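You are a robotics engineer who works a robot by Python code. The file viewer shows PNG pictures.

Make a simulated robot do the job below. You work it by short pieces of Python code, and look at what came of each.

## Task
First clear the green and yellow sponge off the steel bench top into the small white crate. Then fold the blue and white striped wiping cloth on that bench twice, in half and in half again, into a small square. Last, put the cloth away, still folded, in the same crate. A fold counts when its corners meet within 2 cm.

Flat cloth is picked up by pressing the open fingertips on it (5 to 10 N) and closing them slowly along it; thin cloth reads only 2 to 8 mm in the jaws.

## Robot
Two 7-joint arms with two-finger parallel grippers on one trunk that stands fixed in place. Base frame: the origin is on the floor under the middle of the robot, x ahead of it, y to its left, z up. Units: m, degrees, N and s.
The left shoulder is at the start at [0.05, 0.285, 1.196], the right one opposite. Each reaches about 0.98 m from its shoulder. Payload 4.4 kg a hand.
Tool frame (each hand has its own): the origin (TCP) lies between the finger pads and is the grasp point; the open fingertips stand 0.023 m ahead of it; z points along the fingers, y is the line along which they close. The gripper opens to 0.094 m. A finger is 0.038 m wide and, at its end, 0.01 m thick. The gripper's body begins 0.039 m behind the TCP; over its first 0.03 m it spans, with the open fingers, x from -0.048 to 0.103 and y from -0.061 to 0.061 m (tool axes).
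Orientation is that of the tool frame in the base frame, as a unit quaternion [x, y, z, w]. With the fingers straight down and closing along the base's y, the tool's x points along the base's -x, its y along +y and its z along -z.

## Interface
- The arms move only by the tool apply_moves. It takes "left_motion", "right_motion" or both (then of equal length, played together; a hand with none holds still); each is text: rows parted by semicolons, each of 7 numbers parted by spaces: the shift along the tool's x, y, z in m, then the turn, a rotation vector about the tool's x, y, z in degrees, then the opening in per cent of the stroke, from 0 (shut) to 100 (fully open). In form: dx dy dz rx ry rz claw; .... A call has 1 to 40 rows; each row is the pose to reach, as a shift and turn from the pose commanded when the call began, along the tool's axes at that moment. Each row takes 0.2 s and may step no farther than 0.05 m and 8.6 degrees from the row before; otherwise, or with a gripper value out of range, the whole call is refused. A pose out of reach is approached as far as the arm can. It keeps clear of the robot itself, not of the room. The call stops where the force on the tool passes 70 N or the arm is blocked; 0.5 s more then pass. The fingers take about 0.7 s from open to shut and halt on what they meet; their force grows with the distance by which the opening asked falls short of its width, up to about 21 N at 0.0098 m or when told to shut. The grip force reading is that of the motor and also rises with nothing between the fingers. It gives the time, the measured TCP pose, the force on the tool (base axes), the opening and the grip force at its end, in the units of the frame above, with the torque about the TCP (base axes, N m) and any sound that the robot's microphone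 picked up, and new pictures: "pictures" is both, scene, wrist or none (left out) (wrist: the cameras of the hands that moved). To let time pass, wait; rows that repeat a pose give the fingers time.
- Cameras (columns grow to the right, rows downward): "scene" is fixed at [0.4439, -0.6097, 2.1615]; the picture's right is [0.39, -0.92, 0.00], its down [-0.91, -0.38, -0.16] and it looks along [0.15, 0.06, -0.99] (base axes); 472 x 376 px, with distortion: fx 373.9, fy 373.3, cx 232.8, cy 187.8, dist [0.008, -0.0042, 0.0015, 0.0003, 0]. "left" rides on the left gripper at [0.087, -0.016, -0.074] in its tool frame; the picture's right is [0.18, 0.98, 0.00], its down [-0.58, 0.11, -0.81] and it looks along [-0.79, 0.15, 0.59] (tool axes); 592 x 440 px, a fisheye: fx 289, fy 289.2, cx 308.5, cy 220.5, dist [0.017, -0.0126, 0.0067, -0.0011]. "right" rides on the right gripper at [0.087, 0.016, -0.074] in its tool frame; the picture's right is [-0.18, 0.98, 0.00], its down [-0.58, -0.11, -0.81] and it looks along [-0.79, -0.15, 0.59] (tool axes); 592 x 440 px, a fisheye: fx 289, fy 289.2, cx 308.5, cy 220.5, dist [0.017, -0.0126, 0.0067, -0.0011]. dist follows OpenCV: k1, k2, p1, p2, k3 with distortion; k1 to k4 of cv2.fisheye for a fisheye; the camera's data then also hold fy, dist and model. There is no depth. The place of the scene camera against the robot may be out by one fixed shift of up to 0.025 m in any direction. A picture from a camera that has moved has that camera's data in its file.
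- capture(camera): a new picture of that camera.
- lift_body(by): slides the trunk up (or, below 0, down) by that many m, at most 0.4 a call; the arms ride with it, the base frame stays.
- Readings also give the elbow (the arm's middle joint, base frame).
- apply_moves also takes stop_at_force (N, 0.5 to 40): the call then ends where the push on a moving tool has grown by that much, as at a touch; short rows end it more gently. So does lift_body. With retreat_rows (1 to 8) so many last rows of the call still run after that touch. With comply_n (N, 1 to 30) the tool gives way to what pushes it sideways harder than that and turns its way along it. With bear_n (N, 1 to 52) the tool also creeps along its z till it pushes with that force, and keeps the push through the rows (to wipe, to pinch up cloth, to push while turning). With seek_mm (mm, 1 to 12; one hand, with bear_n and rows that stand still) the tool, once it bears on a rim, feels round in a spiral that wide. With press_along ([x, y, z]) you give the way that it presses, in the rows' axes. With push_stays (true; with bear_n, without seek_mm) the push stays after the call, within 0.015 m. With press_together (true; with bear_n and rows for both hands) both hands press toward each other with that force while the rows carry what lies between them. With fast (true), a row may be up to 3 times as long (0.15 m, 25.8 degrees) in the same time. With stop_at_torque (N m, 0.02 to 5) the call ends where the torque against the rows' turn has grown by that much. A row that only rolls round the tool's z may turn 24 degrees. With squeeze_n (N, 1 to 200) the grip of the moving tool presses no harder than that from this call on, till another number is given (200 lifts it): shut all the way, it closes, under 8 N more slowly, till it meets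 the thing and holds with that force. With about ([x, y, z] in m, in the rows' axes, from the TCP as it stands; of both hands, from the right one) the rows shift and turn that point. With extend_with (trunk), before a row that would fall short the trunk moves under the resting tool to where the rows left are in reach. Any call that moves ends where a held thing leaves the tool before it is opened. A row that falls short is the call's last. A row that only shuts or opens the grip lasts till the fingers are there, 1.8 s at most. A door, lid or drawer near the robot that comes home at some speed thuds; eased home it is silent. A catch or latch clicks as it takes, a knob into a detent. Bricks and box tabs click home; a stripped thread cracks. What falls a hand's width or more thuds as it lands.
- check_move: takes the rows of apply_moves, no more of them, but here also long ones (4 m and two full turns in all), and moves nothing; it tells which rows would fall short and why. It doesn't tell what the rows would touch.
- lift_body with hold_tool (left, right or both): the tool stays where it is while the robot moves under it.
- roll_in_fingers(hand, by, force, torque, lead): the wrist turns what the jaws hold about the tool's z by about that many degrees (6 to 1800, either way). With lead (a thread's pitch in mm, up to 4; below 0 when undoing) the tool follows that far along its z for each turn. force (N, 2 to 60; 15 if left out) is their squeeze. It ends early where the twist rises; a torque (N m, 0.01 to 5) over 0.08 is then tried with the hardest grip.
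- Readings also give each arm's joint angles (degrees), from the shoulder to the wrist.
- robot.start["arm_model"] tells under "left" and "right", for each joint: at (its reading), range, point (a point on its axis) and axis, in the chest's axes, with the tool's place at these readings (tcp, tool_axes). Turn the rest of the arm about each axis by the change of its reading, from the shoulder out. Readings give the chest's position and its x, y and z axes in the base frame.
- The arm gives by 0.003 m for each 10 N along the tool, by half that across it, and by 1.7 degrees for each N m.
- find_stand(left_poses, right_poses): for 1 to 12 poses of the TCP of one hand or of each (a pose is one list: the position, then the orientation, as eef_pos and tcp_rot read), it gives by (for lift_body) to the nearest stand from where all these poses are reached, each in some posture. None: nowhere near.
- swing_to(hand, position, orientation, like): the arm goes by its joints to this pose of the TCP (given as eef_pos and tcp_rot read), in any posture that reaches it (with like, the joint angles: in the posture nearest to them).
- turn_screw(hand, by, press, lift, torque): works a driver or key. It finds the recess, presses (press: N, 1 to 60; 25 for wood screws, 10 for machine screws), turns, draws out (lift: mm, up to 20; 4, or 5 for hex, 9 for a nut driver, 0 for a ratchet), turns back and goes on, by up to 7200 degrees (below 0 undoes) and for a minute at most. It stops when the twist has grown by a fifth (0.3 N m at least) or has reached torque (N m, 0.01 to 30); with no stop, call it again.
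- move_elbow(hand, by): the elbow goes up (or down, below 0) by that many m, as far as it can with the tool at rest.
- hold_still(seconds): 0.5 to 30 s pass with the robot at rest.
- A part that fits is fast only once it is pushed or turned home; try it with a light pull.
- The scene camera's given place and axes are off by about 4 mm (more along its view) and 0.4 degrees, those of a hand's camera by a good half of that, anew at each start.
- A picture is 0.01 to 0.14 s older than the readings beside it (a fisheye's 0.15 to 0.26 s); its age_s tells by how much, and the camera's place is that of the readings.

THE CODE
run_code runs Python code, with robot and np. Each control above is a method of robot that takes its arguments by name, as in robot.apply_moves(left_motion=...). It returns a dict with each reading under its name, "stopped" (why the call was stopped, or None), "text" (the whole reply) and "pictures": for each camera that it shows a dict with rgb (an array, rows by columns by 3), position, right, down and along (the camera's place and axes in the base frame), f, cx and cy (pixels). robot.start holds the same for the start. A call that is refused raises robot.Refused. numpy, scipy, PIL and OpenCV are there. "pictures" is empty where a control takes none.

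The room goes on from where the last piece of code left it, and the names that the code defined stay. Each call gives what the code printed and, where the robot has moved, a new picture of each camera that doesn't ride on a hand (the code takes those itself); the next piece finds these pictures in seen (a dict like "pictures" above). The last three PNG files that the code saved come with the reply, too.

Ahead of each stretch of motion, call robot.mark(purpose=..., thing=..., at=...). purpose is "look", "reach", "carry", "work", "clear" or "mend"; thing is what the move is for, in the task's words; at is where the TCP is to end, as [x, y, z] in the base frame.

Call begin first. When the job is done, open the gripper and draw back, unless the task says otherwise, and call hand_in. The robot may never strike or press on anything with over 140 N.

Request:
begin()

```text
The code runs in /workdir/runs/start0.
time_s: 0.0
left_eef_pos: [0.575, -0.0143, 1.2017]
left_tcp_rot: [0.0, 1.0, 0.0, 0.0]
left_wrist_force: [0.4, 0.0, -0.2]
left_moment: [0.02, 0.01, 0.0]
left_width: 0.0941
left_grip_force: 0.0
left_joint angles: [88.7, 9.0, -64.5, 85.9, 86.7, -115.2, 75.9]
left_elbow: [0.4679, 0.3316, 1.1945]
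right_eef_pos: [0.3802, -0.3984, 1.2079]
right_tcp_rot: [0.0, 1.0, 0.001, 0.0]
right_wrist_force: [0.3, -0.1, 0.7]
right_moment: [-0.02, 0.01, 0.01]
right_width: 0.0939
right_grip_force: 0.0
right_joint angles: [-1.1, 117.8, 18.1, 128.8, 121.7, -84.7, 42.1]
right_elbow: [0.0761, -0.6536, 1.3963]
trunk travel left (down, up): [-0.275, 0.288]
chest position: [0.0008, -0.0008, 1.1962]
chest axes: [[1.0, -0.0002, 0.0], [0.0002, 1.0, 0.0], [0.0, 0.0, 1.0]]
at 0 s; pictures: scene
```

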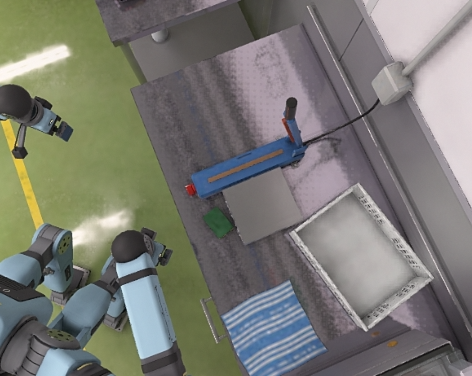

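```python
from PIL import Image
import cv2
print(robot.start.keys())
print(robot.start['arm_model'])
P={}
for c in ['scene','left','right']:
    r=robot.capture(camera=c)
    p=r['pictures'][c]; P[c]=p
    print(c,{k:v for k,v in p.items() if k!='rgb'})
    im=Image.fromarray(p['rgb'])
    s=3 if c=='scene' else 2
    im.resize((im.width*s,im.height*s),Image.LANCZOS).save(f'{c}.png')
```

```text
dict_keys(['stopped', 'text', 'time_s', 'left_eef_pos', 'left_tcp_rot', 'left_wrist_force', 'left_moment', 'left_width', 'left_grip_force', 'left_joint angles', 'left_elbow', 'right_eef_pos', 'right_tcp_rot', 'right_wrist_force', 'right_moment', 'right_width', 'right_grip_force', 'right_joint angles', 'right_elbow', 'trunk travel left (down, up)', 'chest position', 'chest axes', 'pictures', 'arm_model'])
{'left': {'at': [88.73, 8.97, -64.49, 85.91, 86.71, -115.17, 75.94], 'range': [[-66.0, 170.0], [-23.0, 147.0], [-147.0, 147.0], [2.0, 144.0], [-164.0, 164.0], [-115.0, 115.0], [-172.0, 172.0]], 'point': [[0.05, 0.2094, 0.0], [0.05, 0.285, 0.0], [0.1744, 0.3046, -0.0028], [0.4678, 0.3326, -0.0006], [0.5154, 0.2246, 0.0527], [0.5753, -0.0142, 0.1682], [0.5753, -0.0142, 0.1132]], 'axis': [[0.0, -1.0, 0.0], [0.0221, 0.0, 0.9998], [-0.9875, -0.1559, 0.0219], [0.0471, -0.4254, -0.9038], [-0.2202, 0.8781, -0.4248], [-0.97, -0.2431, 0.0003], [0.0004, -0.0005, 1.0]], 'slides': [False, False, False, False, False, False, False], 'tcp': [0.5753, -0.0141, 0.0062], 'tool_axes': [[-1.0, -0.0002, 0.0004], [-0.0002, 1.0, 0.0005], [-0.0004, 0.0005, -1.0]]}, 'right': {'at': [-1.07, 117.76, 18.09, 128.85, 121.73, -84.72, 42.14], 'range': [[-66.0, 170.0], [-23.0, 147.0], [-147.0, 147.0], [2.0, 144.0], [-164.0, 164.0], [-115.0, 115.0], [-172.0, 172.0]], 'point': [[0.05, -0.2094, 0.0], [0.05, -0.285,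 0.0], [0.0511, -0.3965, 0.0587], [0.0728, -0.6538, 0.2007], [0.1795, -0.5803, 0.1994], [0.3804, -0.3987, 0.1744], [0.3804, -0.3987, 0.1194]], 'axis': [[0.0, -1.0, 0.0], [-0.9998, 0.0, 0.0188], [0.0087, -0.8849, 0.4656], [-0.2947, 0.4427, 0.8469], [0.7387, 0.6677, -0.092], [0.6706, -0.7419, 0.0001], [0.0001, 0.0, -1.0]], 'slides': [False, False, False, False, False, False, False], 'tcp': [0.3804, -0.3987, 0.0124], 'tool_axes': [[-1.0, 0.0004, -0.0001], [0.0004, 1.0, 0.0], [0.0001, 0.0, -1.0]]}}
scene {'position': array([ 0.4439, -0.6097,  2.1615]), 'right': array([ 0.386 , -0.9225,  0.    ]), 'down': array([-0.91  , -0.3808, -0.1638]), 'along': array([ 0.1511,  0.0632, -0.9865]), 'f': 373.9, 'cx': 232.8, 'cy': 187.8, 'fy': 373.3, 'dist': array([ 0.008 , -0.0042,  0.0015,  0.0003,  0.    ]), 'model': 'radial', 'age_s': 0.107}
left {'position': array([ 0.4883, -0.0296,  1.2774]), 'right': array([-1.832e-01,  9.831e-01, -9.000e-04]), 'down': array([0.5813, 0.1091, 0.8063]), 'along': array([ 0.7928,  0.1472, -0.5915]), 'f': 289.0, 'cx': 308.5, 'cy': 220.5, 'fy': 289.2, 'dist': array([ 0.017 , -0.0126,  0.0067, -0.0011]), 'model': 'fisheye', 'age_s': 0.163}
right {'position': array([ 0.2937, -0.383 ,  1.2822]), 'right': array([ 1.849e-01,  9.828e-01, -6.000e-04]), 'down': array([ 0.5813, -0.1089,  0.8063]), 'along': array([ 0.7924, -0.1495, -0.5915]), 'f': 289.0, 'cx': 308.5, 'cy': 220.5, 'fy': 289.2, 'dist': array([ 0.017 , -0.0126,  0.0067, -0.0011]), 'model': 'fisheye', 'age_s': 0.211}
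at 0 s; pictures: scene.png, left.png, right.png
```

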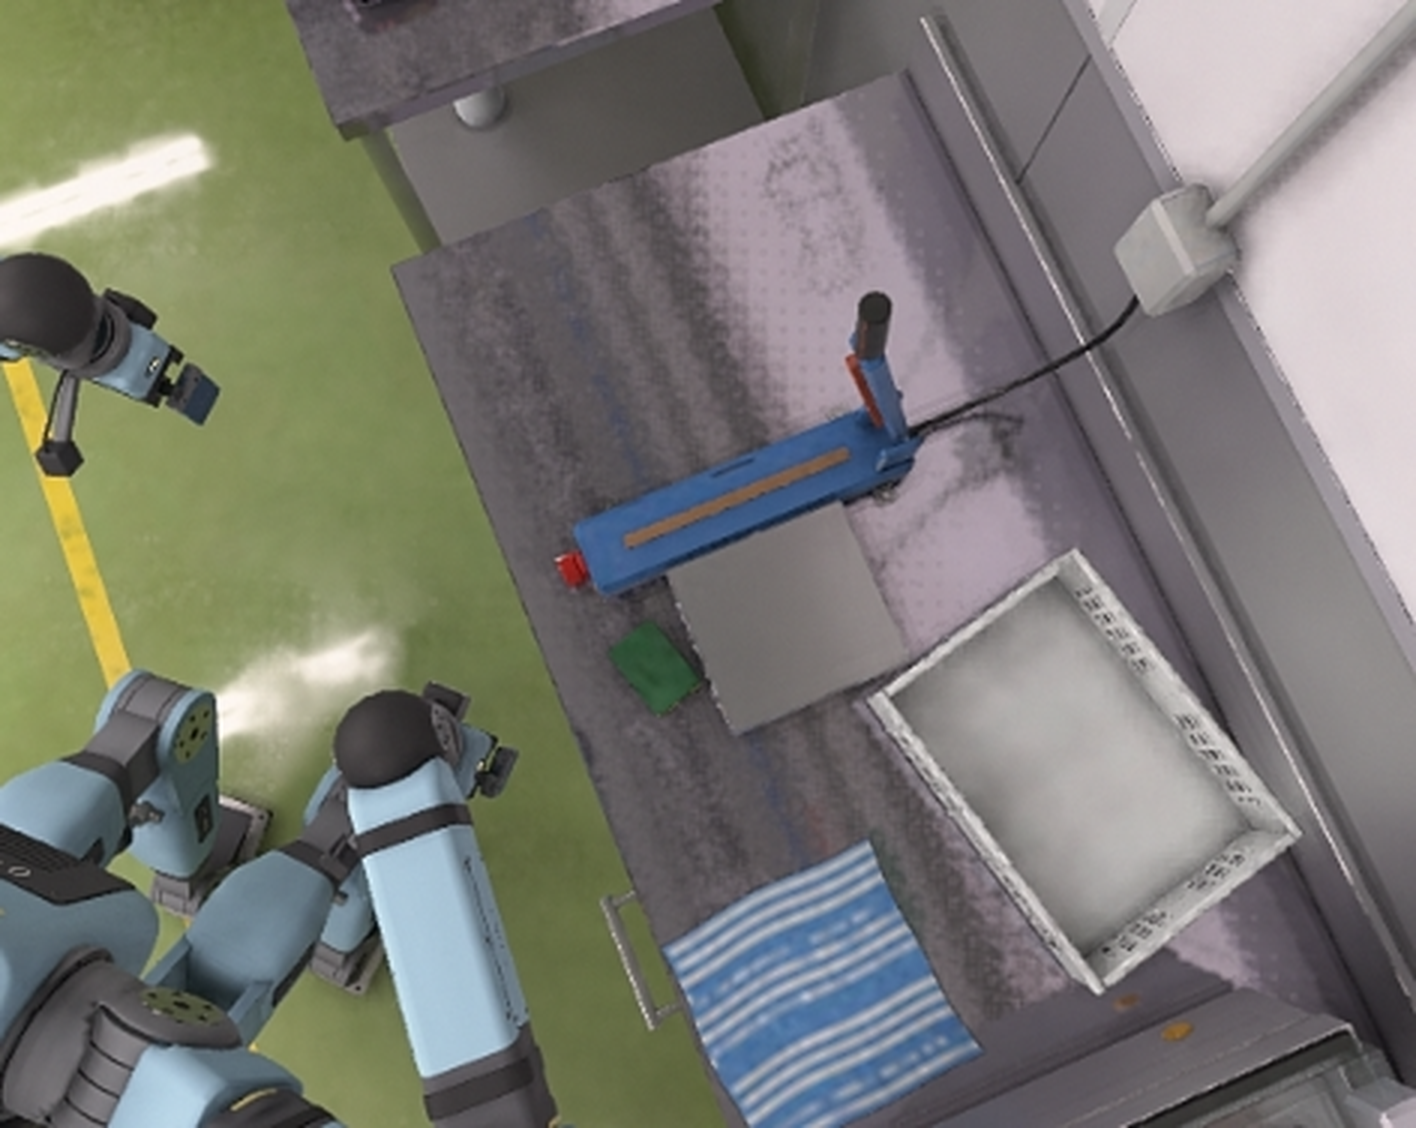

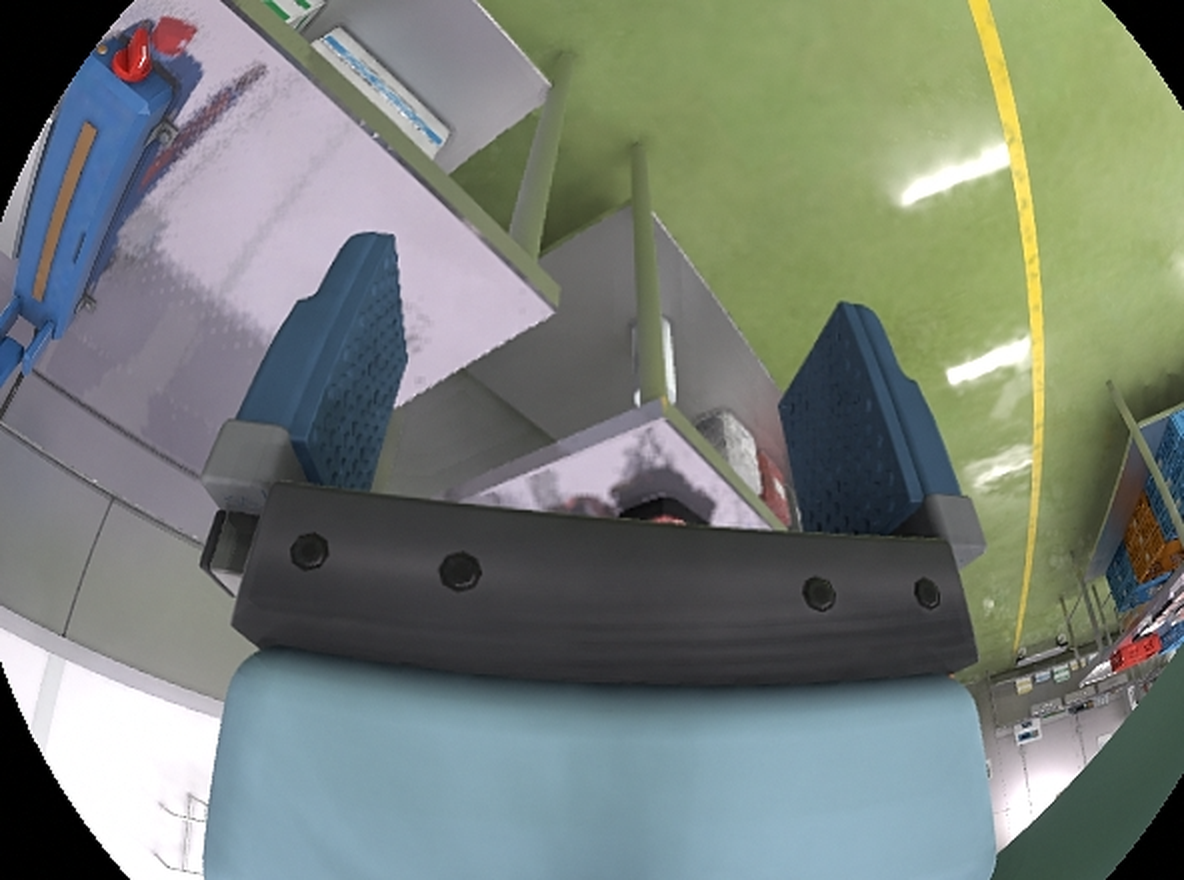

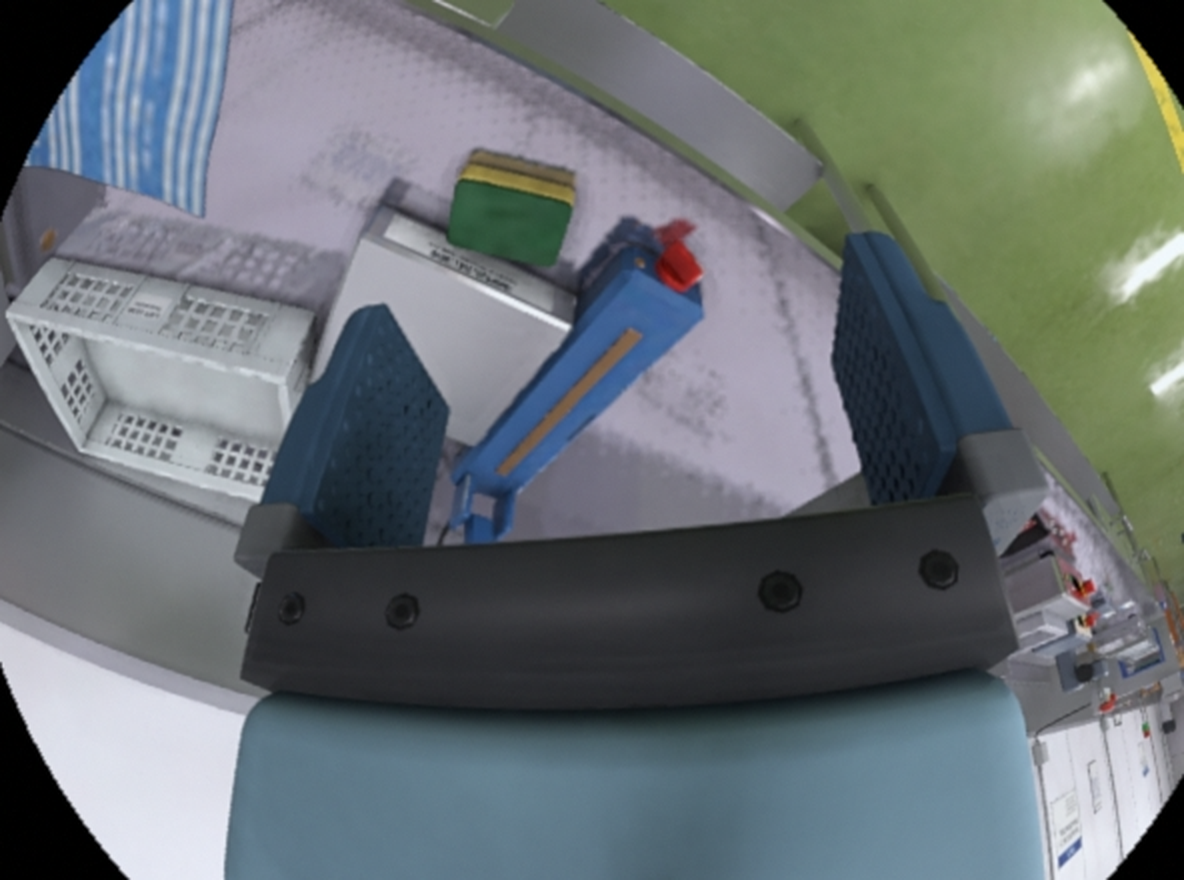

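```python
from scipy.spatial.transform import Rotation as Rot
def ray(p,u,v):
    K=np.array([[p['f'],0,p['cx']],[0,p['fy'],p['cy']],[0,0,1.]])
    pt=np.array([[[u,v]]],float)
    if p['model']=='fisheye':
        xd=(u-p['cx'])/p['f']; yd=(v-p['cy'])/p['fy']; td=np.hypot(xd,yd); k=p['dist']; t=td
        for _ in range(20):
            t=td/(1+k[0]*t**2+k[1]*t**4+k[2]*t**6+k[3]*t**8)
        d=np.array([np.sin(t)*xd/max(td,1e-9),np.sin(t)*yd/max(td,1e-9),np.cos(t)])
    else:
        x,y=cv2.undistortPoints(pt,K,np.array(p['dist']))[0,0]; d=np.array([x,y,1.])
    w=d[0]*p['right']+d[1]*p['down']+d[2]*p['along']
    return np.array(p['position']),w/np.linalg.norm(w)
def proj(p,X):
    X=np.atleast_2d(np.array(X,float))-p['position']
    c=np.stack([X@p['right'],X@p['down'],X@p['along']],1)
    if p['model']=='fisheye':
        r=np.hypot(c[:,0],c[:,1]); t=np.arctan2(r,c[:,2]); k=p['dist']
        td=t*(1+k[0]*t**2+k[1]*t**4+k[2]*t**6+k[3]*t**8)
        return np.stack([p['cx']+p['f']*td*c[:,0]/np.maximum(r,1e-9),p['cy']+p['fy']*td*c[:,1]/np.maximum(r,1e-9)],1)
    x=c[:,0]/c[:,2]; y=c[:,1]/c[:,2]; k1,k2,p1,p2,k3=p['dist']; r2=x*x+y*y
    f=1+k1*r2+k2*r2**2+k3*r2**3
    xd=x*f+2*p1*x*y+p2*(r2+2*x*x); yd=y*f+p1*(r2+2*y*y)+2*p2*x*y
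    return np.stack([p['cx']+p['f']*xd,p['cy']+p['fy']*yd],1)
def onz(p,u,v,z):
    o,d=ray(p,u,v); return o+d*(z-o[2])/d[2]
def tri(*obs):
    A=np.zeros((3,3));b=np.zeros(3);rs=[ray(*o) for o in obs]
    for o,d in rs:
        M=np.eye(3)-np.outer(d,d);A+=M;b+=M@o
    X=np.linalg.solve(A,b)
    return X,[round(float(np.linalg.norm((np.eye(3)-np.outer(d,d))@(X-o))),4) for o,d in rs]
def crop(p,box,s,name,grid=True):
    from PIL import ImageDraw
    im=Image.fromarray(p['rgb']).crop(box); im=im.resize((im.width*s,im.height*s),Image.BICUBIC)
    if grid:
        d=ImageDraw.Draw(im); st=10 if s>=5 else 20
        for u in range((box[0]//st+1)*st,box[2],st):
            x=(u-box[0]+.5)*s; d.line([x,0,x,8],fill='red'); d.text((x+2,8),str(u),fill='red')
        for v in range((box[1]//st+1)*st,box[3],st):
            y=(v-box[1]+.5)*s; d.line([0,y,8,y],fill='red'); d.text((10,y-5),str(v),fill='red')
    im.save(name)
def ortho(p,z,xr,yr,res,name=None,step=0.05):
    from PIL import ImageDraw
    # image up=+x, image left=+y
    xs=np.arange(xr[1],xr[0],-res); ys=np.arange(yr[1],yr[0],-res)
    Y,X=np.meshgrid(ys,xs); pts=np.stack([X.ravel(),Y.ravel(),np.full(X.size,z)],1)
    uv=proj(p,pts).astype(np.float32)
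    out=cv2.remap(p['rgb'],uv[:,0].reshape(X.shape),uv[:,1].reshape(X.shape),cv2.INTER_CUBIC)
    im=Image.fromarray(out)
    if name:
        d=ImageDraw.Draw(im)
        for x in np.arange(np.ceil(xr[0]/step)*step,xr[1],step):
            r=(xr[1]-x)/res; d.text((2,r-5),f'{x:.2f}',fill='yellow')
            for y in np.arange(np.ceil(yr[0]/step)*step,yr[1],step):
                c=(yr[1]-y)/res; d.line([c-3,r,c+3,r],fill='red'); d.line([c,r-3,c,r+3],fill='red')
        for y in np.arange(np.ceil(yr[0]/step)*step,yr[1],step):
            d.text(((yr[1]-y)/res-12,2),f'{y:.2f}',fill='yellow')
        im.save(name)
    return out
S=lambda u,v:(P['scene'],(u+.5)/3-.5,(v+.5)/3-.5)
Rr=lambda u,v:(P['right'],(u+.5)/2-.5,(v+.5)/2-.5)
L=lambda u,v:(P['left'],(u+.5)/2-.5,(v+.5)/2-.5)
print('cloth corner',tri(S(870,840),Rr(204,217)))
print('bench corner',tri(S(391,267),L(556,312)))
print('strip near',tri(S(626,542),Rr(636,333),L(89,124)))
print('strip far',tri(S(848,453),Rr(503,472),L(38,298)))
print('sponge',tri(S(651,620),Rr(553,266)),tri(S(609,655),Rr(574,205)),tri(S(659,716),Rr(457,180)),tri(S(698,679),Rr(448,240)))
print('crate',tri(S(1100,994),Rr(8,312)),tri(S(1301,835),Rr(80,452)),tri(S(868,699),Rr(283,382)))
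print('plate',tri(S(738,735),Rr(362,238)),tri(S(668,572),Rr(570,328)))
crop(P['scene'],(190,170,290,260),10,'a.png')
crop(P['right'],(170,50,360,190),6,'b.png')
```

```text
cloth corner (array([ 0.43305697, -0.82511352,  0.84596801]), [0.0074, 0.0074])
bench corner (array([ 0.84401331, -0.02692481,  0.86324714]), [0.0079, 0.0079])
strip near (array([ 0.63586755, -0.43577515,  0.90633399]), [0.0101, 0.0056, 0.0052])
strip far (array([ 0.83300963, -0.63022887,  0.90358237]), [0.0114, 0.005, 0.007])
sponge (array([ 0.56196575, -0.49548492,  0.89074046]), [0.0078, 0.0078]) (array([ 0.50758042, -0.465966  ,  0.89045337]), [0.0092, 0.0092]) (array([ 0.46737174, -0.54729338,  0.88354758]), [0.0078, 0.0078]) (array([ 0.52092964, -0.57340397,  0.88351027]), [0.0054, 0.0054])
crate (array([ 0.38117268, -1.08454147,  0.94452086]), [0.006, 0.006]) (array([ 0.61299149, -1.22075142,  0.95384498]), [0.0064, 0.0064]) (array([ 0.56868388, -0.74919519,  0.96394226]), [0.0075, 0.0075])
plate (array([ 0.48381735, -0.63654946,  0.90244843]), [0.0098, 0.0098]) (array([ 0.61736073, -0.49336561,  0.90937379]), [0.0075, 0.0075])
at 0 s; pictures: a.png, b.png
```

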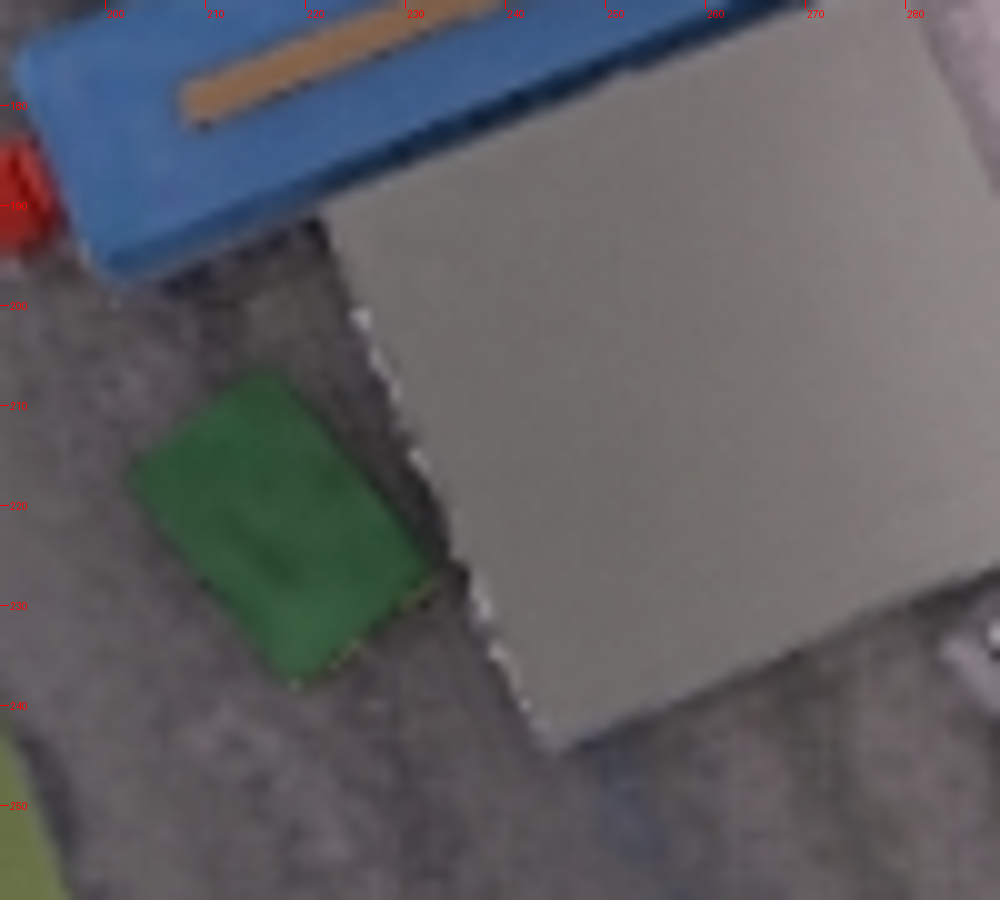

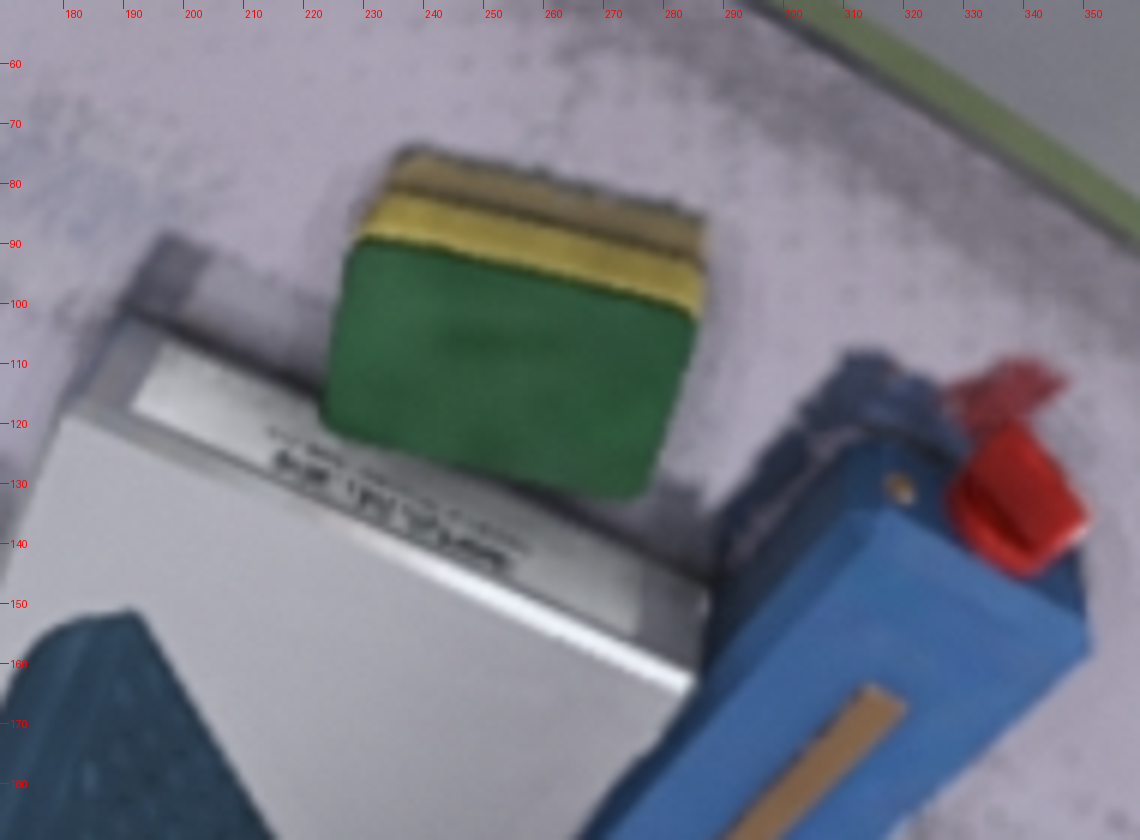

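```python
print(tri(Rr(636,333),L(89,124)),tri(Rr(503,472),L(38,298)))
crop(P['left'],(0,0,150,200),6,'a.png')
crop(P['right'],(220,100,370,280),6,'b.png')
crop(P['scene'],(170,85,320,215),8,'c.png')
```

```text
(array([ 0.63986252, -0.43181489,  0.90768438]), [0.0, 0.0]) (array([ 0.83869177, -0.62744866,  0.9038881 ]), [0.0014, 0.0014])
at 0 s; pictures: a.png, b.png, c.png
```

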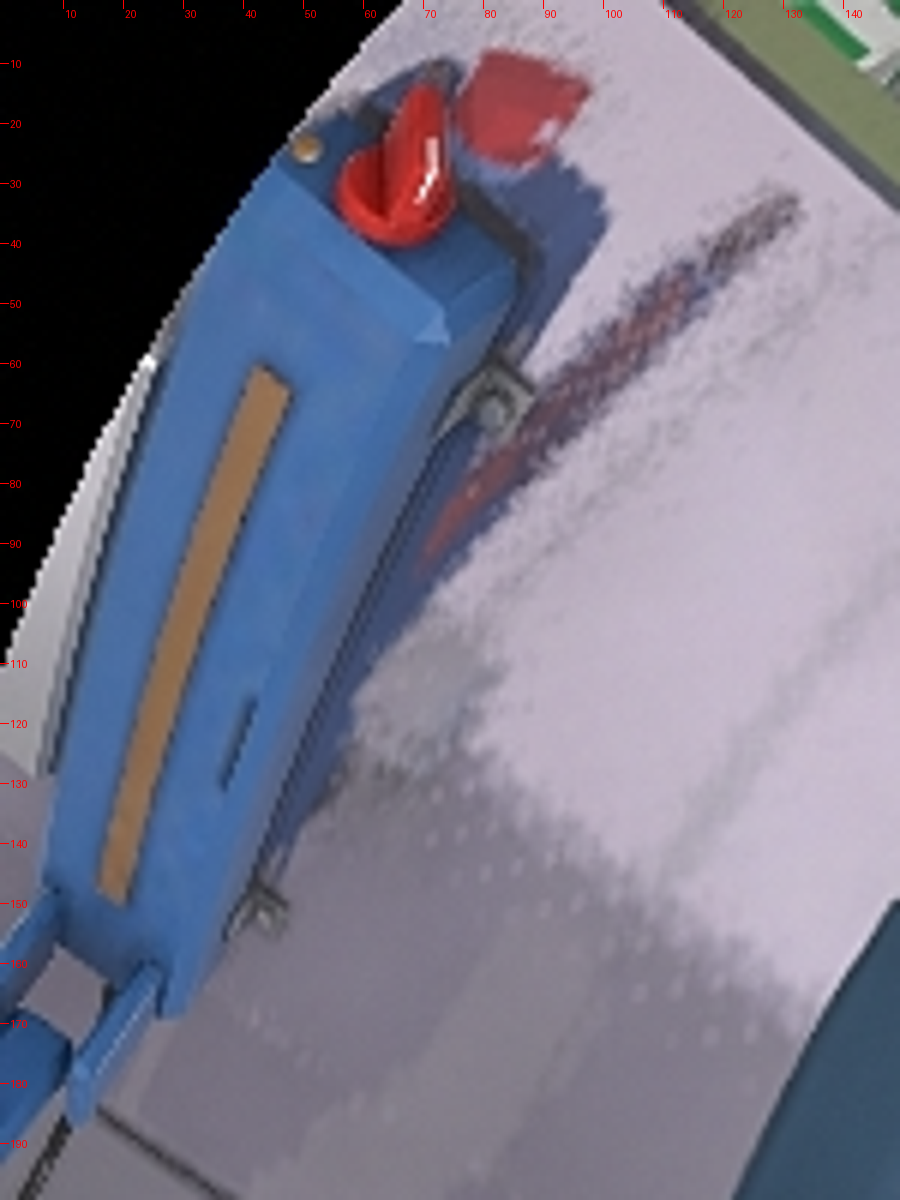

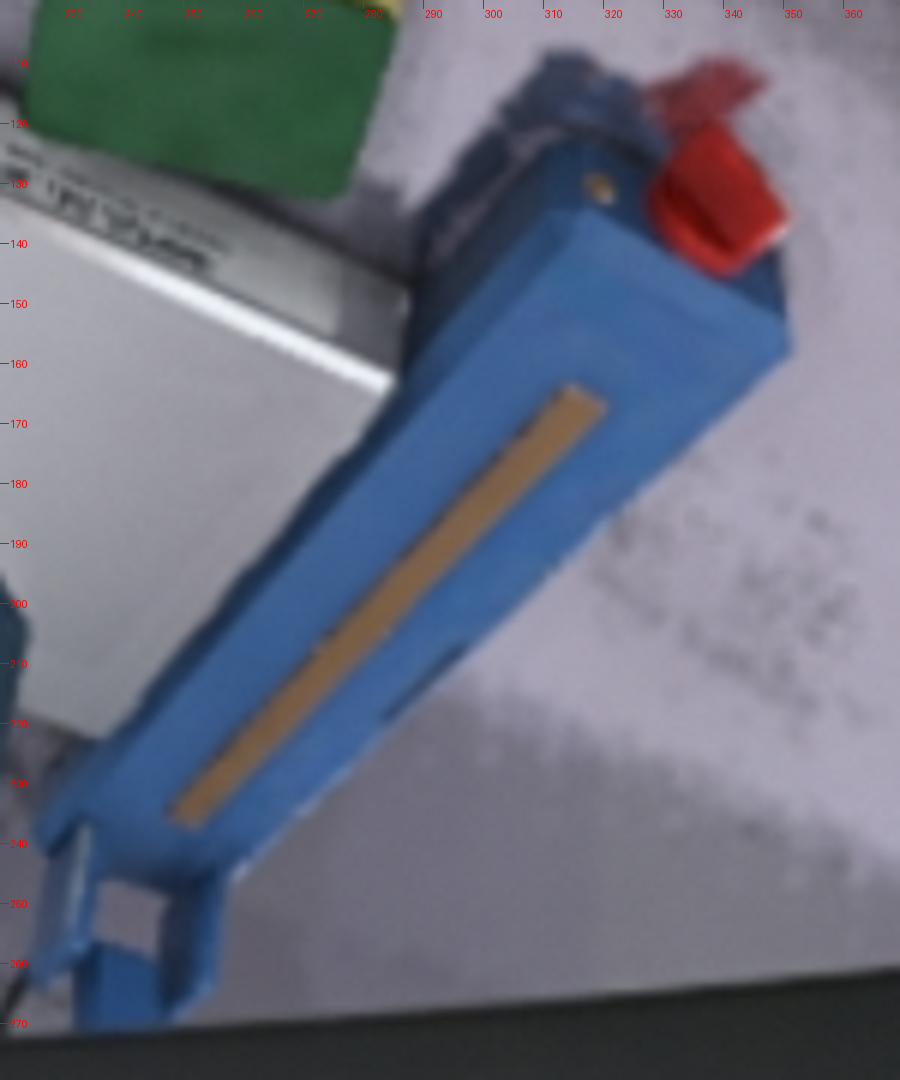

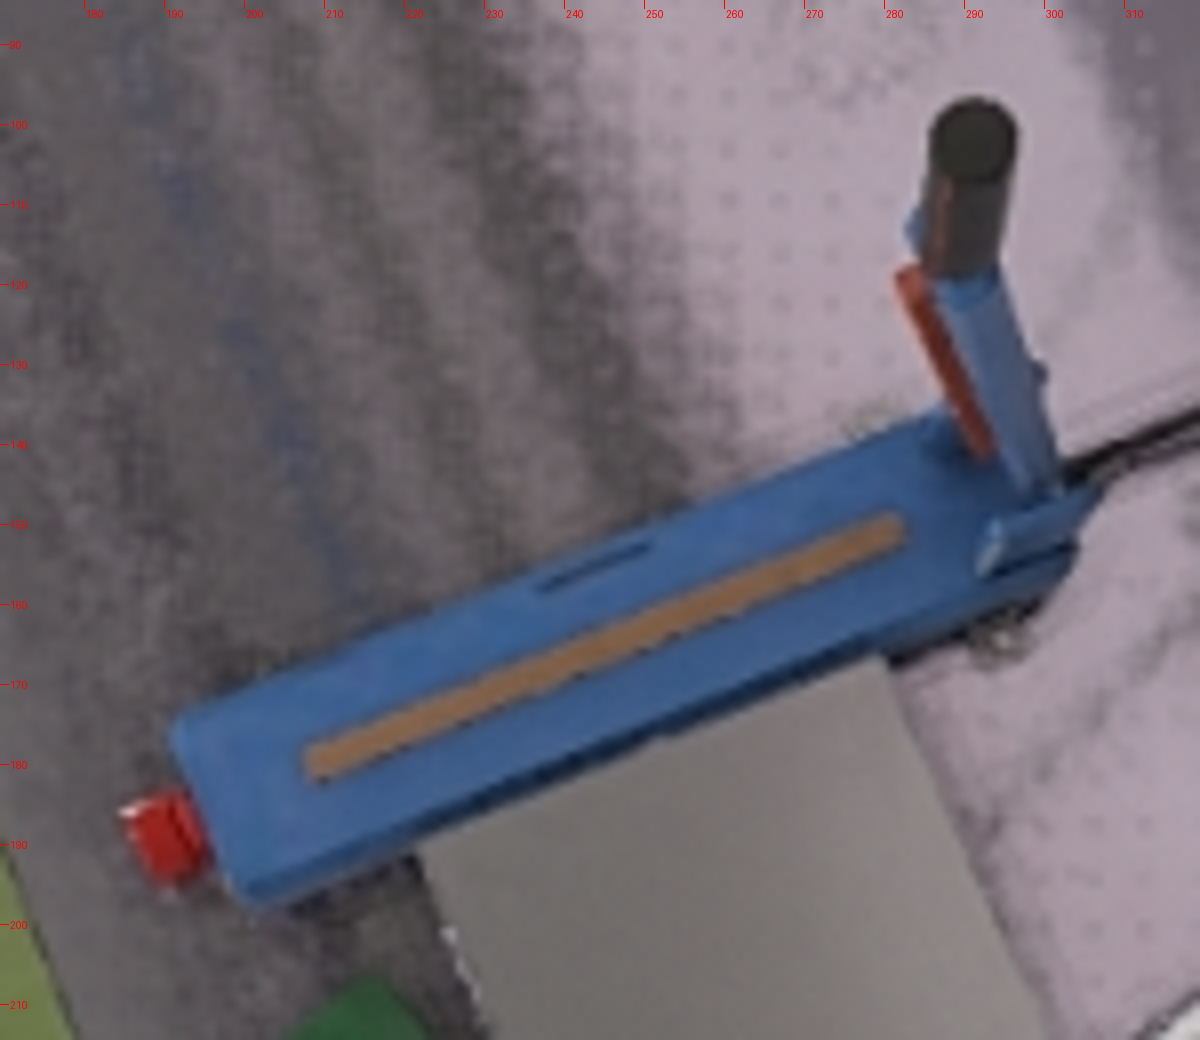

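```python
from scipy.optimize import least_squares
s_,r_,l_=P['scene'],P['right'],P['left']
obs=[[('s',208.2,180),('r',317.7,165.3),('l',45,62.3)],
[('s',282,150.4),('r',250,236),('l',18.2,149)],
[('s',289.7,279.7),('r',101.8,108.2)],
[('s',130,88.7),('l',277.8,155.7)],
[('s',216.5,205.8),('r',276.5,133.5)],
[('s',202,217),('r',286,102.5)],
[('s',219,239),('r',227.5,89)],
[('s',233,227),('r',222,120.5)],
[('s',244.5,245),('r',179.5,119)],
[('s',221.5,190),('r',285.5,163)],
[('s',366.3,331),('r',3.8,155.8)],
]
def mk(sh):
    q=dict(s_); q['position']=np.array(s_['position'])+sh; return q
def res(sh):
    cams={'s':mk(sh),'r':r_,'l':l_}; out=[]
    for o in obs:
        ob=[(cams[c],u,v) for c,u,v in o]; X,_=tri(*ob)
        for p,u,v in ob: out+=list(proj(p,X)[0]-[u,v])
    return np.r_[out,sh/0.015]
f=least_squares(res,np.zeros(3)); SH=f.x; print(SH,np.round(f.fun,1))
cams={'s':mk(SH),'r':r_,'l':l_}
for o in obs: print(tri(*[(cams[c],u,v) for c,u,v in o]))
def sc(p):
    q=dict(p); q['position']=np.array(p['position'])+SH; return q
ortho(sc(s_),0.85,(0.05,0.95),(-1.35,-0.3),0.001,'a.png')
ortho(r_,0.85,(0.05,0.95),(-1.35,-0.3),0.001,'b.png')
```

```text
[0.01296564 0.00778871 0.00573397] [-0.1  0.2 -0.2  0.7  0.5 -0.3  0.3  0.1  0.5  0.6  0.1 -0.7  0.  -0.1
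 -0.1 -0.  -0.1 -0.1 -0.1 -0.2 -0.1 -0.1 -0.2 -0.1  0.1  0.1  0.1  0.1
 -0.  -0.1 -0.2 -0.1  0.1  0.3  0.6  0.3 -0.1 -0.4 -0.8 -0.4  0.   0.
  0.   0.  -0.   0.2  0.2  0.2  0.9  0.5  0.4]
(array([ 0.64207514, -0.43259264,  0.90441969]), [0.0007, 0.0013, 0.0009])
(array([ 0.83812533, -0.62892219,  0.90495744]), [0.001, 0.0019, 0.0016])
(array([ 0.4392781 , -0.82117563,  0.84642272]), [0.0002, 0.0002])
(array([ 0.85507381, -0.02138669,  0.85846364]), [0.0004, 0.0004])
(array([ 0.57389262, -0.49166716,  0.88219864]), [0.0004, 0.0004])
(array([ 0.51876727, -0.46124193,  0.88038448]), [0.0002, 0.0002])
(array([ 0.47264947, -0.54416765,  0.88034187]), [0.0004, 0.0004])
(array([ 0.52763273, -0.57353844,  0.88108939]), [0.0011, 0.0011])
(array([ 0.48778447, -0.63079577,  0.90696178]), [0.0015, 0.0015])
(array([ 0.6289648 , -0.48794989,  0.89929859]), [0.0001, 0.0001])
(array([ 0.38735574, -1.08027728,  0.9450996 ]), [0.0006, 0.0006])
at 0 s; pictures: a.png, b.png
```

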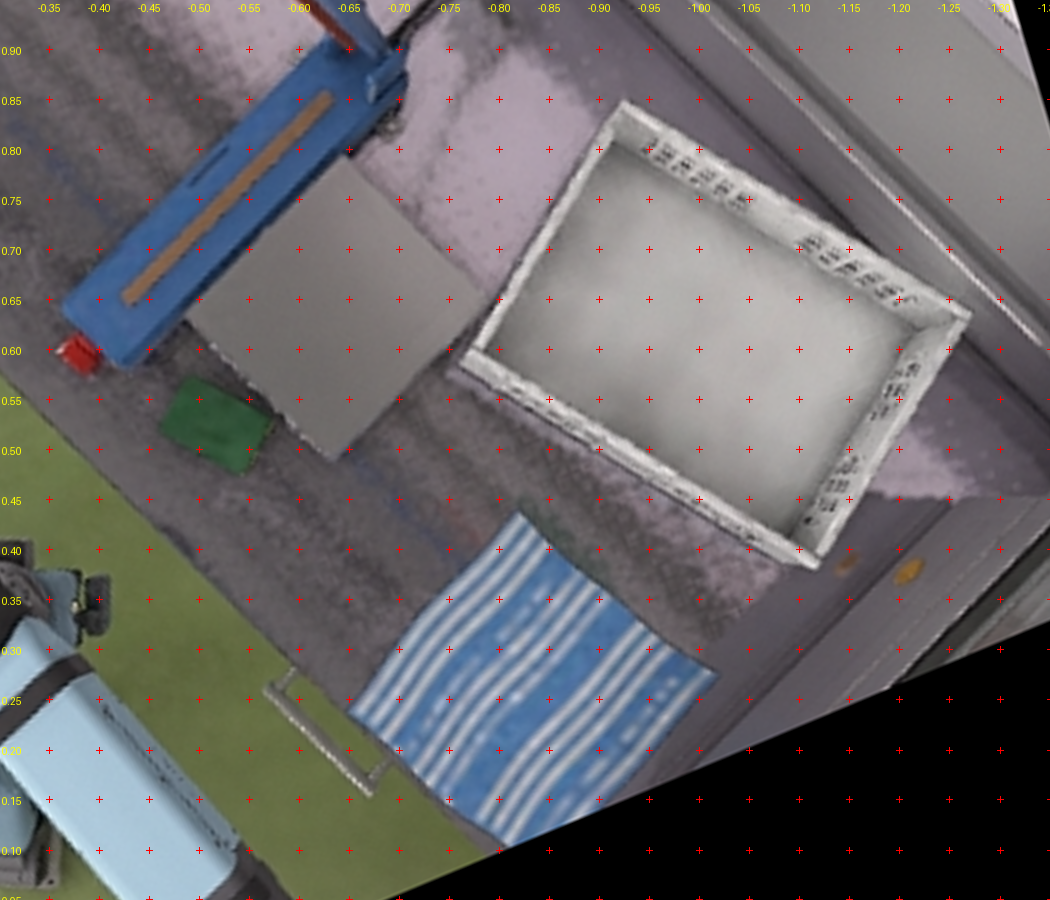

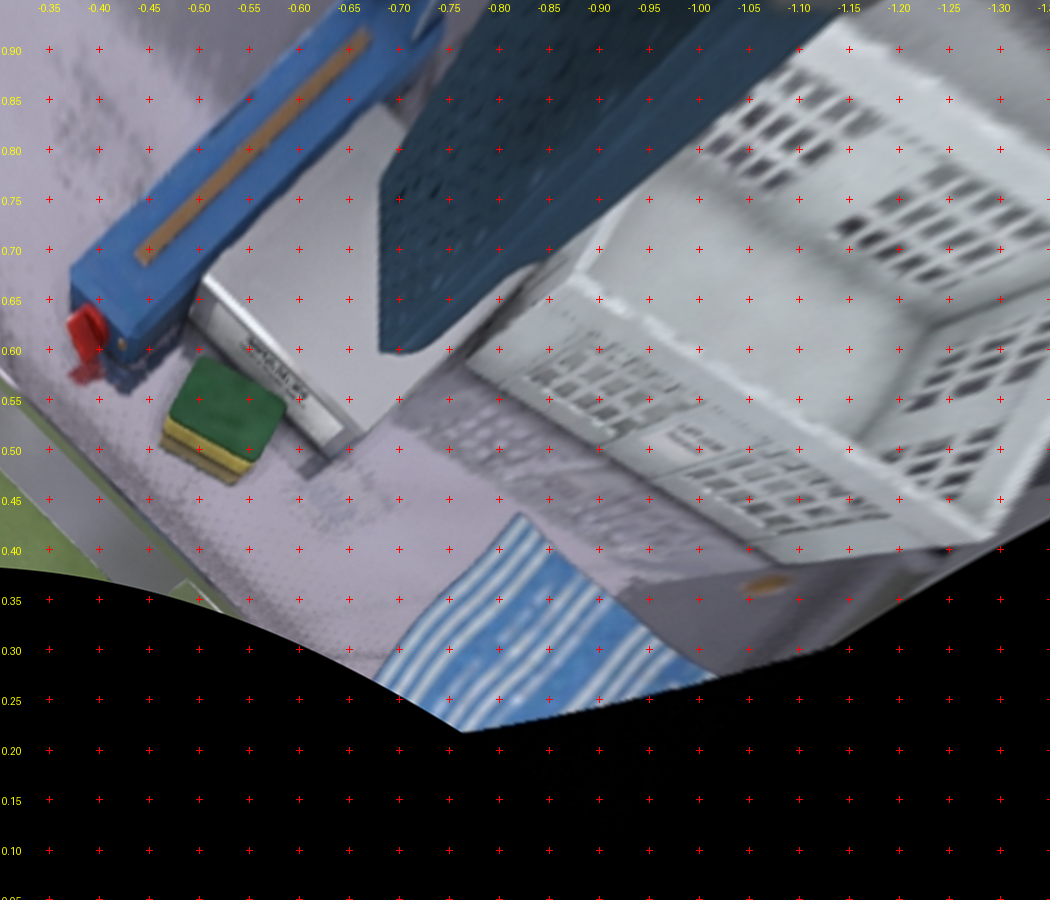

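```python
ortho(sc(s_),0.948,(0.3,0.9),(-1.3,-0.7),0.0006,'a.png')
ortho(r_,0.948,(0.3,0.9),(-1.3,-0.7),0.0006,'b.png')
crop(s_,(210,270,472,376),5,'c.png')
R0=Rot.from_quat([0,1,0,0])
def ori(yaw,lean=0,ldir=0):
    # lean: fingers point toward azimuth ldir
    a=np.radians(ldir); ax=np.array([np.sin(a),-np.cos(a),0])
    return Rot.from_rotvec(ax*np.radians(lean))*Rot.from_euler('z',yaw,degrees=True)*R0
print(ori(61,20,-60).as_matrix())
for pos,R in [((0.534,-0.499,0.88),ori(61)),((0.6,-0.86,0.89),ori(61)),((0.6,-0.86,0.89),ori(61,10,-50)),((0.54,-1.0,0.9),ori(61,25,-70)),((0.54,-1.0,0.9),ori(61,32,-70)),((0.35,-0.92,0.875),ori(50)),((0.17,-0.76,0.875),ori(50))]:
    print(pos,robot.find_stand(right_poses=[list(pos)+list(R.as_quat())])['text'][:300])
```

```text
[[-0.50033992 -0.84877295  0.17101007]
 [-0.84772044  0.44004172 -0.29619813]
 [ 0.1761534  -0.29316848 -0.93969262]]
(0.534, -0.499, 0.88) by: 0.0
(0.6, -0.86, 0.89) by: None
(0.6, -0.86, 0.89) by: -0.1
(0.54, -1.0, 0.9) by: None
(0.54, -1.0, 0.9) by: None
(0.35, -0.92, 0.875) by: -0.1
(0.17, -0.76, 0.875) by: 0.0
at 0 s; pictures: scene, a.png, b.png, c.png
```

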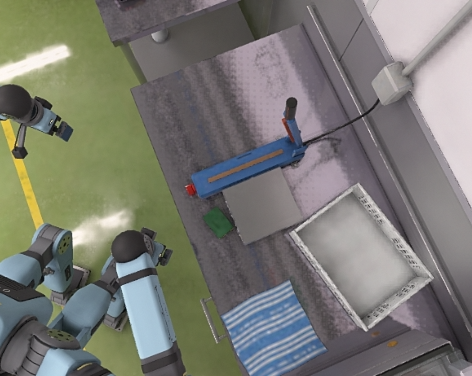

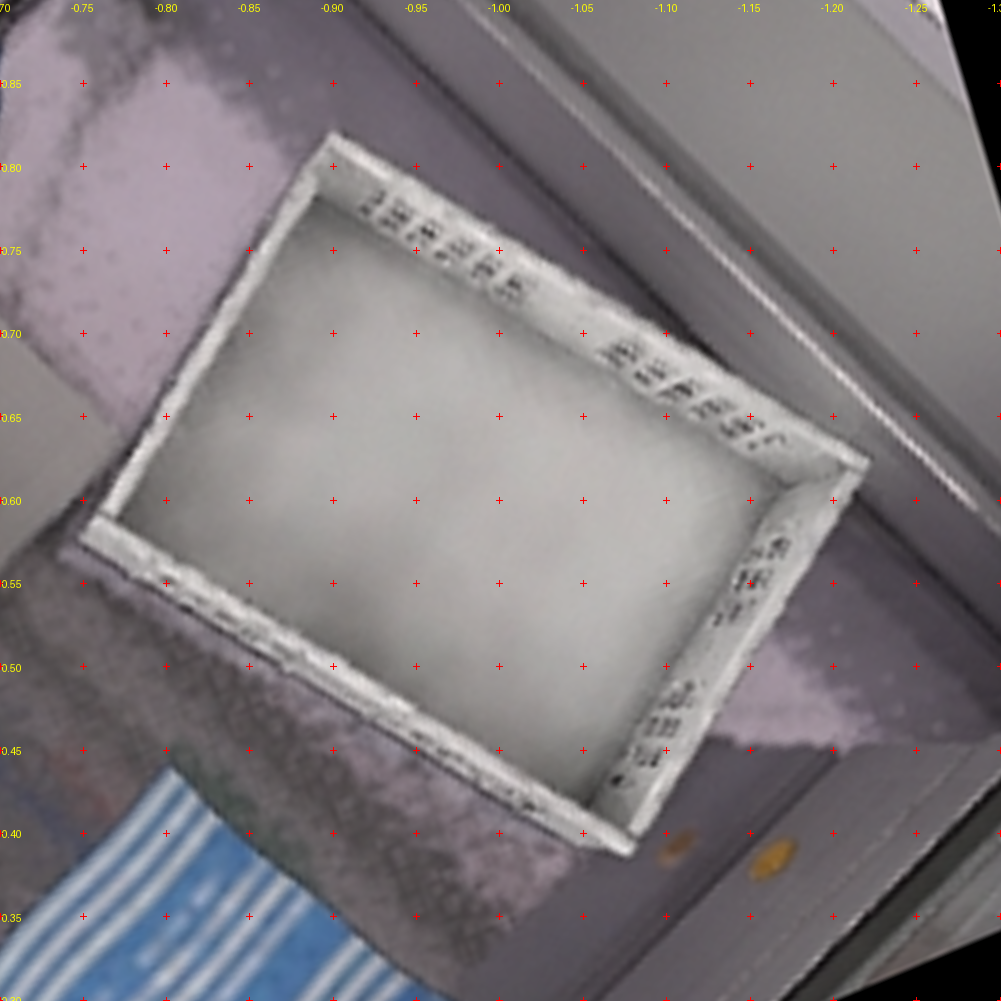

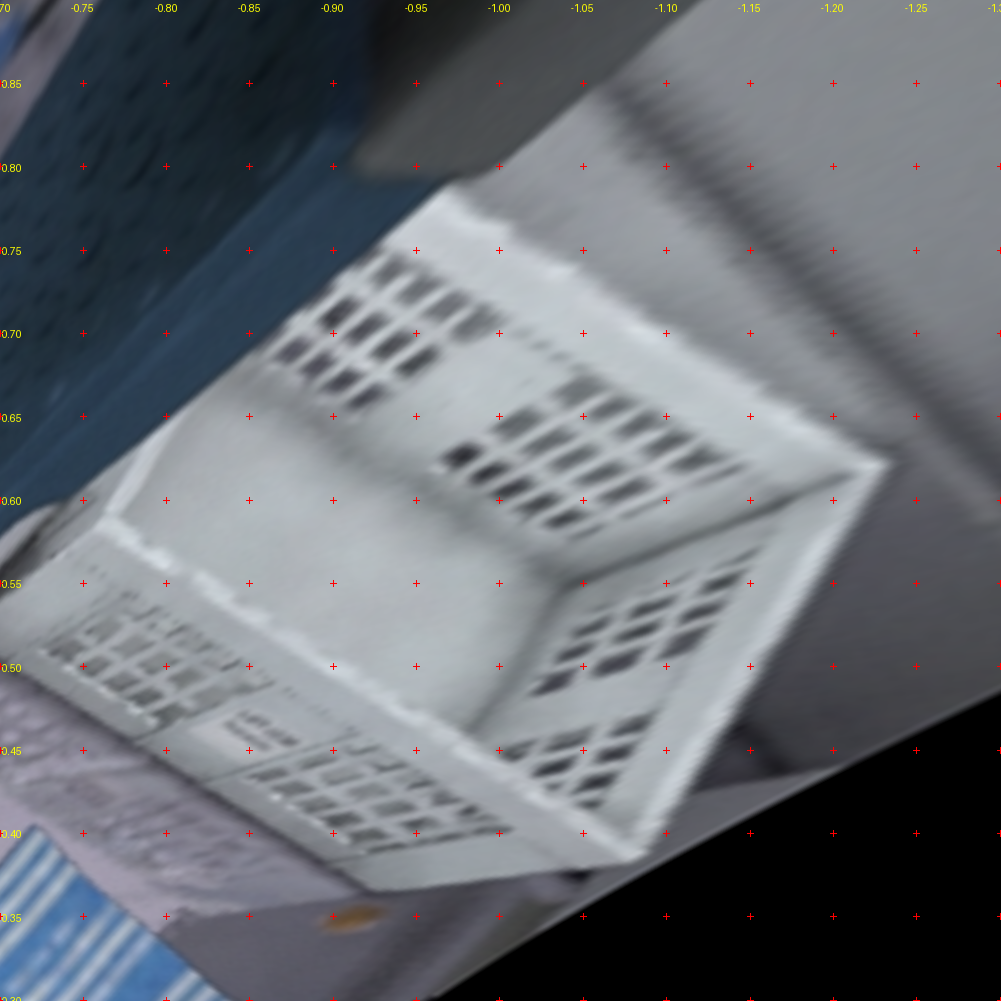

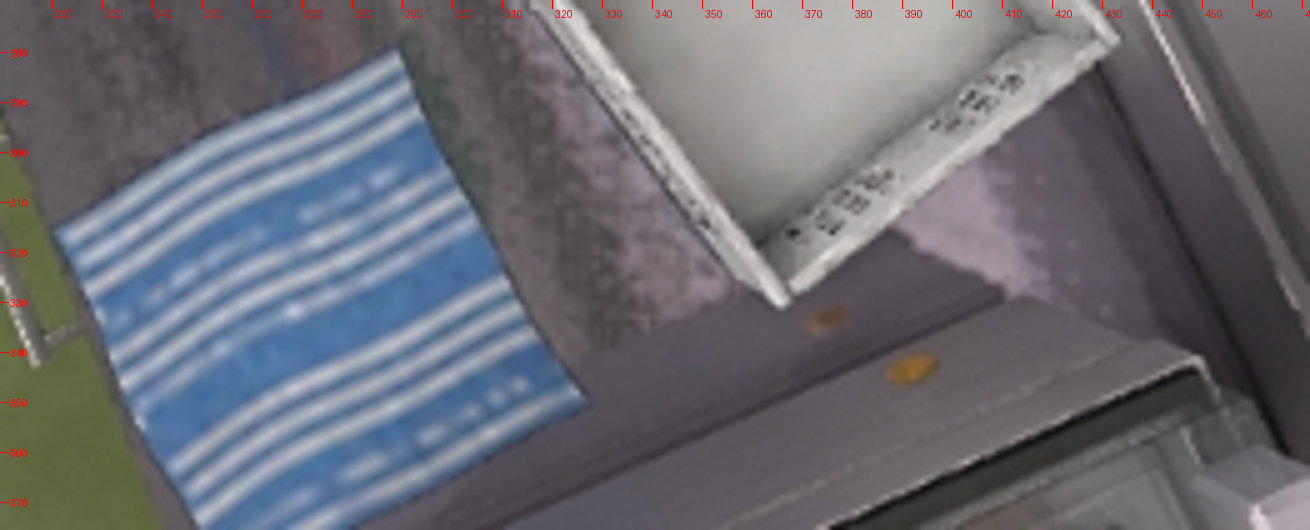

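```python
from scipy.spatial.transform import Slerp
st={'pos':np.array(robot.start['right_eef_pos']),'R':Rot.from_quat(robot.start['right_tcp_rot']),'claw':100.}
last=robot.start
def rowstr(poses,p0=None,Rb=None):
    p0=st['pos'] if p0 is None else p0; Rb=st['R'] if Rb is None else Rb
    out=[]
    for p,R,c in poses:
        d=Rb.inv().apply(np.array(p)-p0); rv=np.degrees((Rb.inv()*R).as_rotvec())
        out.append(' '.join(f'{x:.5f}' for x in d)+' '+' '.join(f'{x:.3f}' for x in rv)+f' {c:.1f}')
    return '; '.join(out)
def path(wps,step=0.035,ang=7.0,smooth=True,ease=True):
    """wps: list of (pos,R,claw); rounded corners, eased ends"""
    pts=[(st['pos'],st['R'],st['claw'])]+[(np.array(p,float),R,c) for p,R,c in wps]
    Pn=np.array([p for p,_,_ in pts]); Rs=Rot.concatenate([R for _,R,_ in pts]); C=np.array([c for _,_,c in pts],float)
    seg=[max(np.linalg.norm(Pn[i+1]-Pn[i])/step,np.degrees((Rs[i].inv()*Rs[i+1]).magnitude())/ang,1e-3) for i in range(len(pts)-1)]
    T=np.r_[0,np.cumsum(seg)]
    if smooth and len(pts)>2:
        from scipy.interpolate import PchipInterpolator
        fp=PchipInterpolator(T,Pn)
    else: fp=lambda t:np.array([np.interp(t,T,Pn[:,k]) for k in range(3)])
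    sl=Slerp(T,Rs)
    n=int(np.ceil(T[-1]))
    w=np.ones(n)
    if ease and n>=3: w=np.r_[0.5,np.ones(n-1),0.5]
    ts=np.minimum(np.cumsum(w)/w.sum()*T[-1],T[-1])
    return [(fp(t),sl(t),float(np.interp(t,T,C))) for t in ts]
def show(r):
    print('t',r['time_s'],'stopped',r['stopped'],'pos',r['right_eef_pos'],'F',r['right_wrist_force'],'M',r['right_moment'],'w',r['right_width'],'g',r['right_grip_force'])
    print(' q',r['right_joint angles'],'elbow',r['right_elbow'],'chest',r['chest position'])
def go(poses,sync=False,**kw):
    global last
    r=robot.apply_moves(right_motion=rowstr(poses),**kw); last=r; show(r)
    e=np.linalg.norm(np.array(r['right_eef_pos'])-poses[-1][0])
    if r['stopped'] or sync or e>0.005:
        st['pos']=np.array(r['right_eef_pos']); st['R']=Rot.from_quat(r['right_tcp_rot']); print(' synced; err',round(e,4)); print(r['text'][-400:] if r['stopped'] else '')
    else:
        st['pos']=np.array(poses[-1][0]); st['R']=poses[-1][1]
    st['claw']=poses[-1][2]
    return r
def chk(poses):
    return robot.check_move(right_motion=rowstr(poses))['text']
shd=np.array([0.05,-0.285,1.196])
for rad in [0.79,0.80,0.81,0.815,0.82]:
    w=shd+rad*np.array([np.cos(np.radians(-55)),np.sin(np.radians(-55)),0]); R=ori(61,25,-70)
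    p=w+0.162*R.apply([0,0,1])
    print(rad,p.round(3),chk([(p,R,70)]))
```

```text
0.79 [ 0.527 -0.996  1.049] every row is in reach
0.8 [ 0.532 -1.005  1.049] every row is in reach
0.81 [ 0.538 -1.013  1.049] every row is in reach
0.815 [ 0.541 -1.017  1.049] every row is in reach
0.82 [ 0.544 -1.021  1.049] every row is in reach
at 0 s; pictures: scene
```

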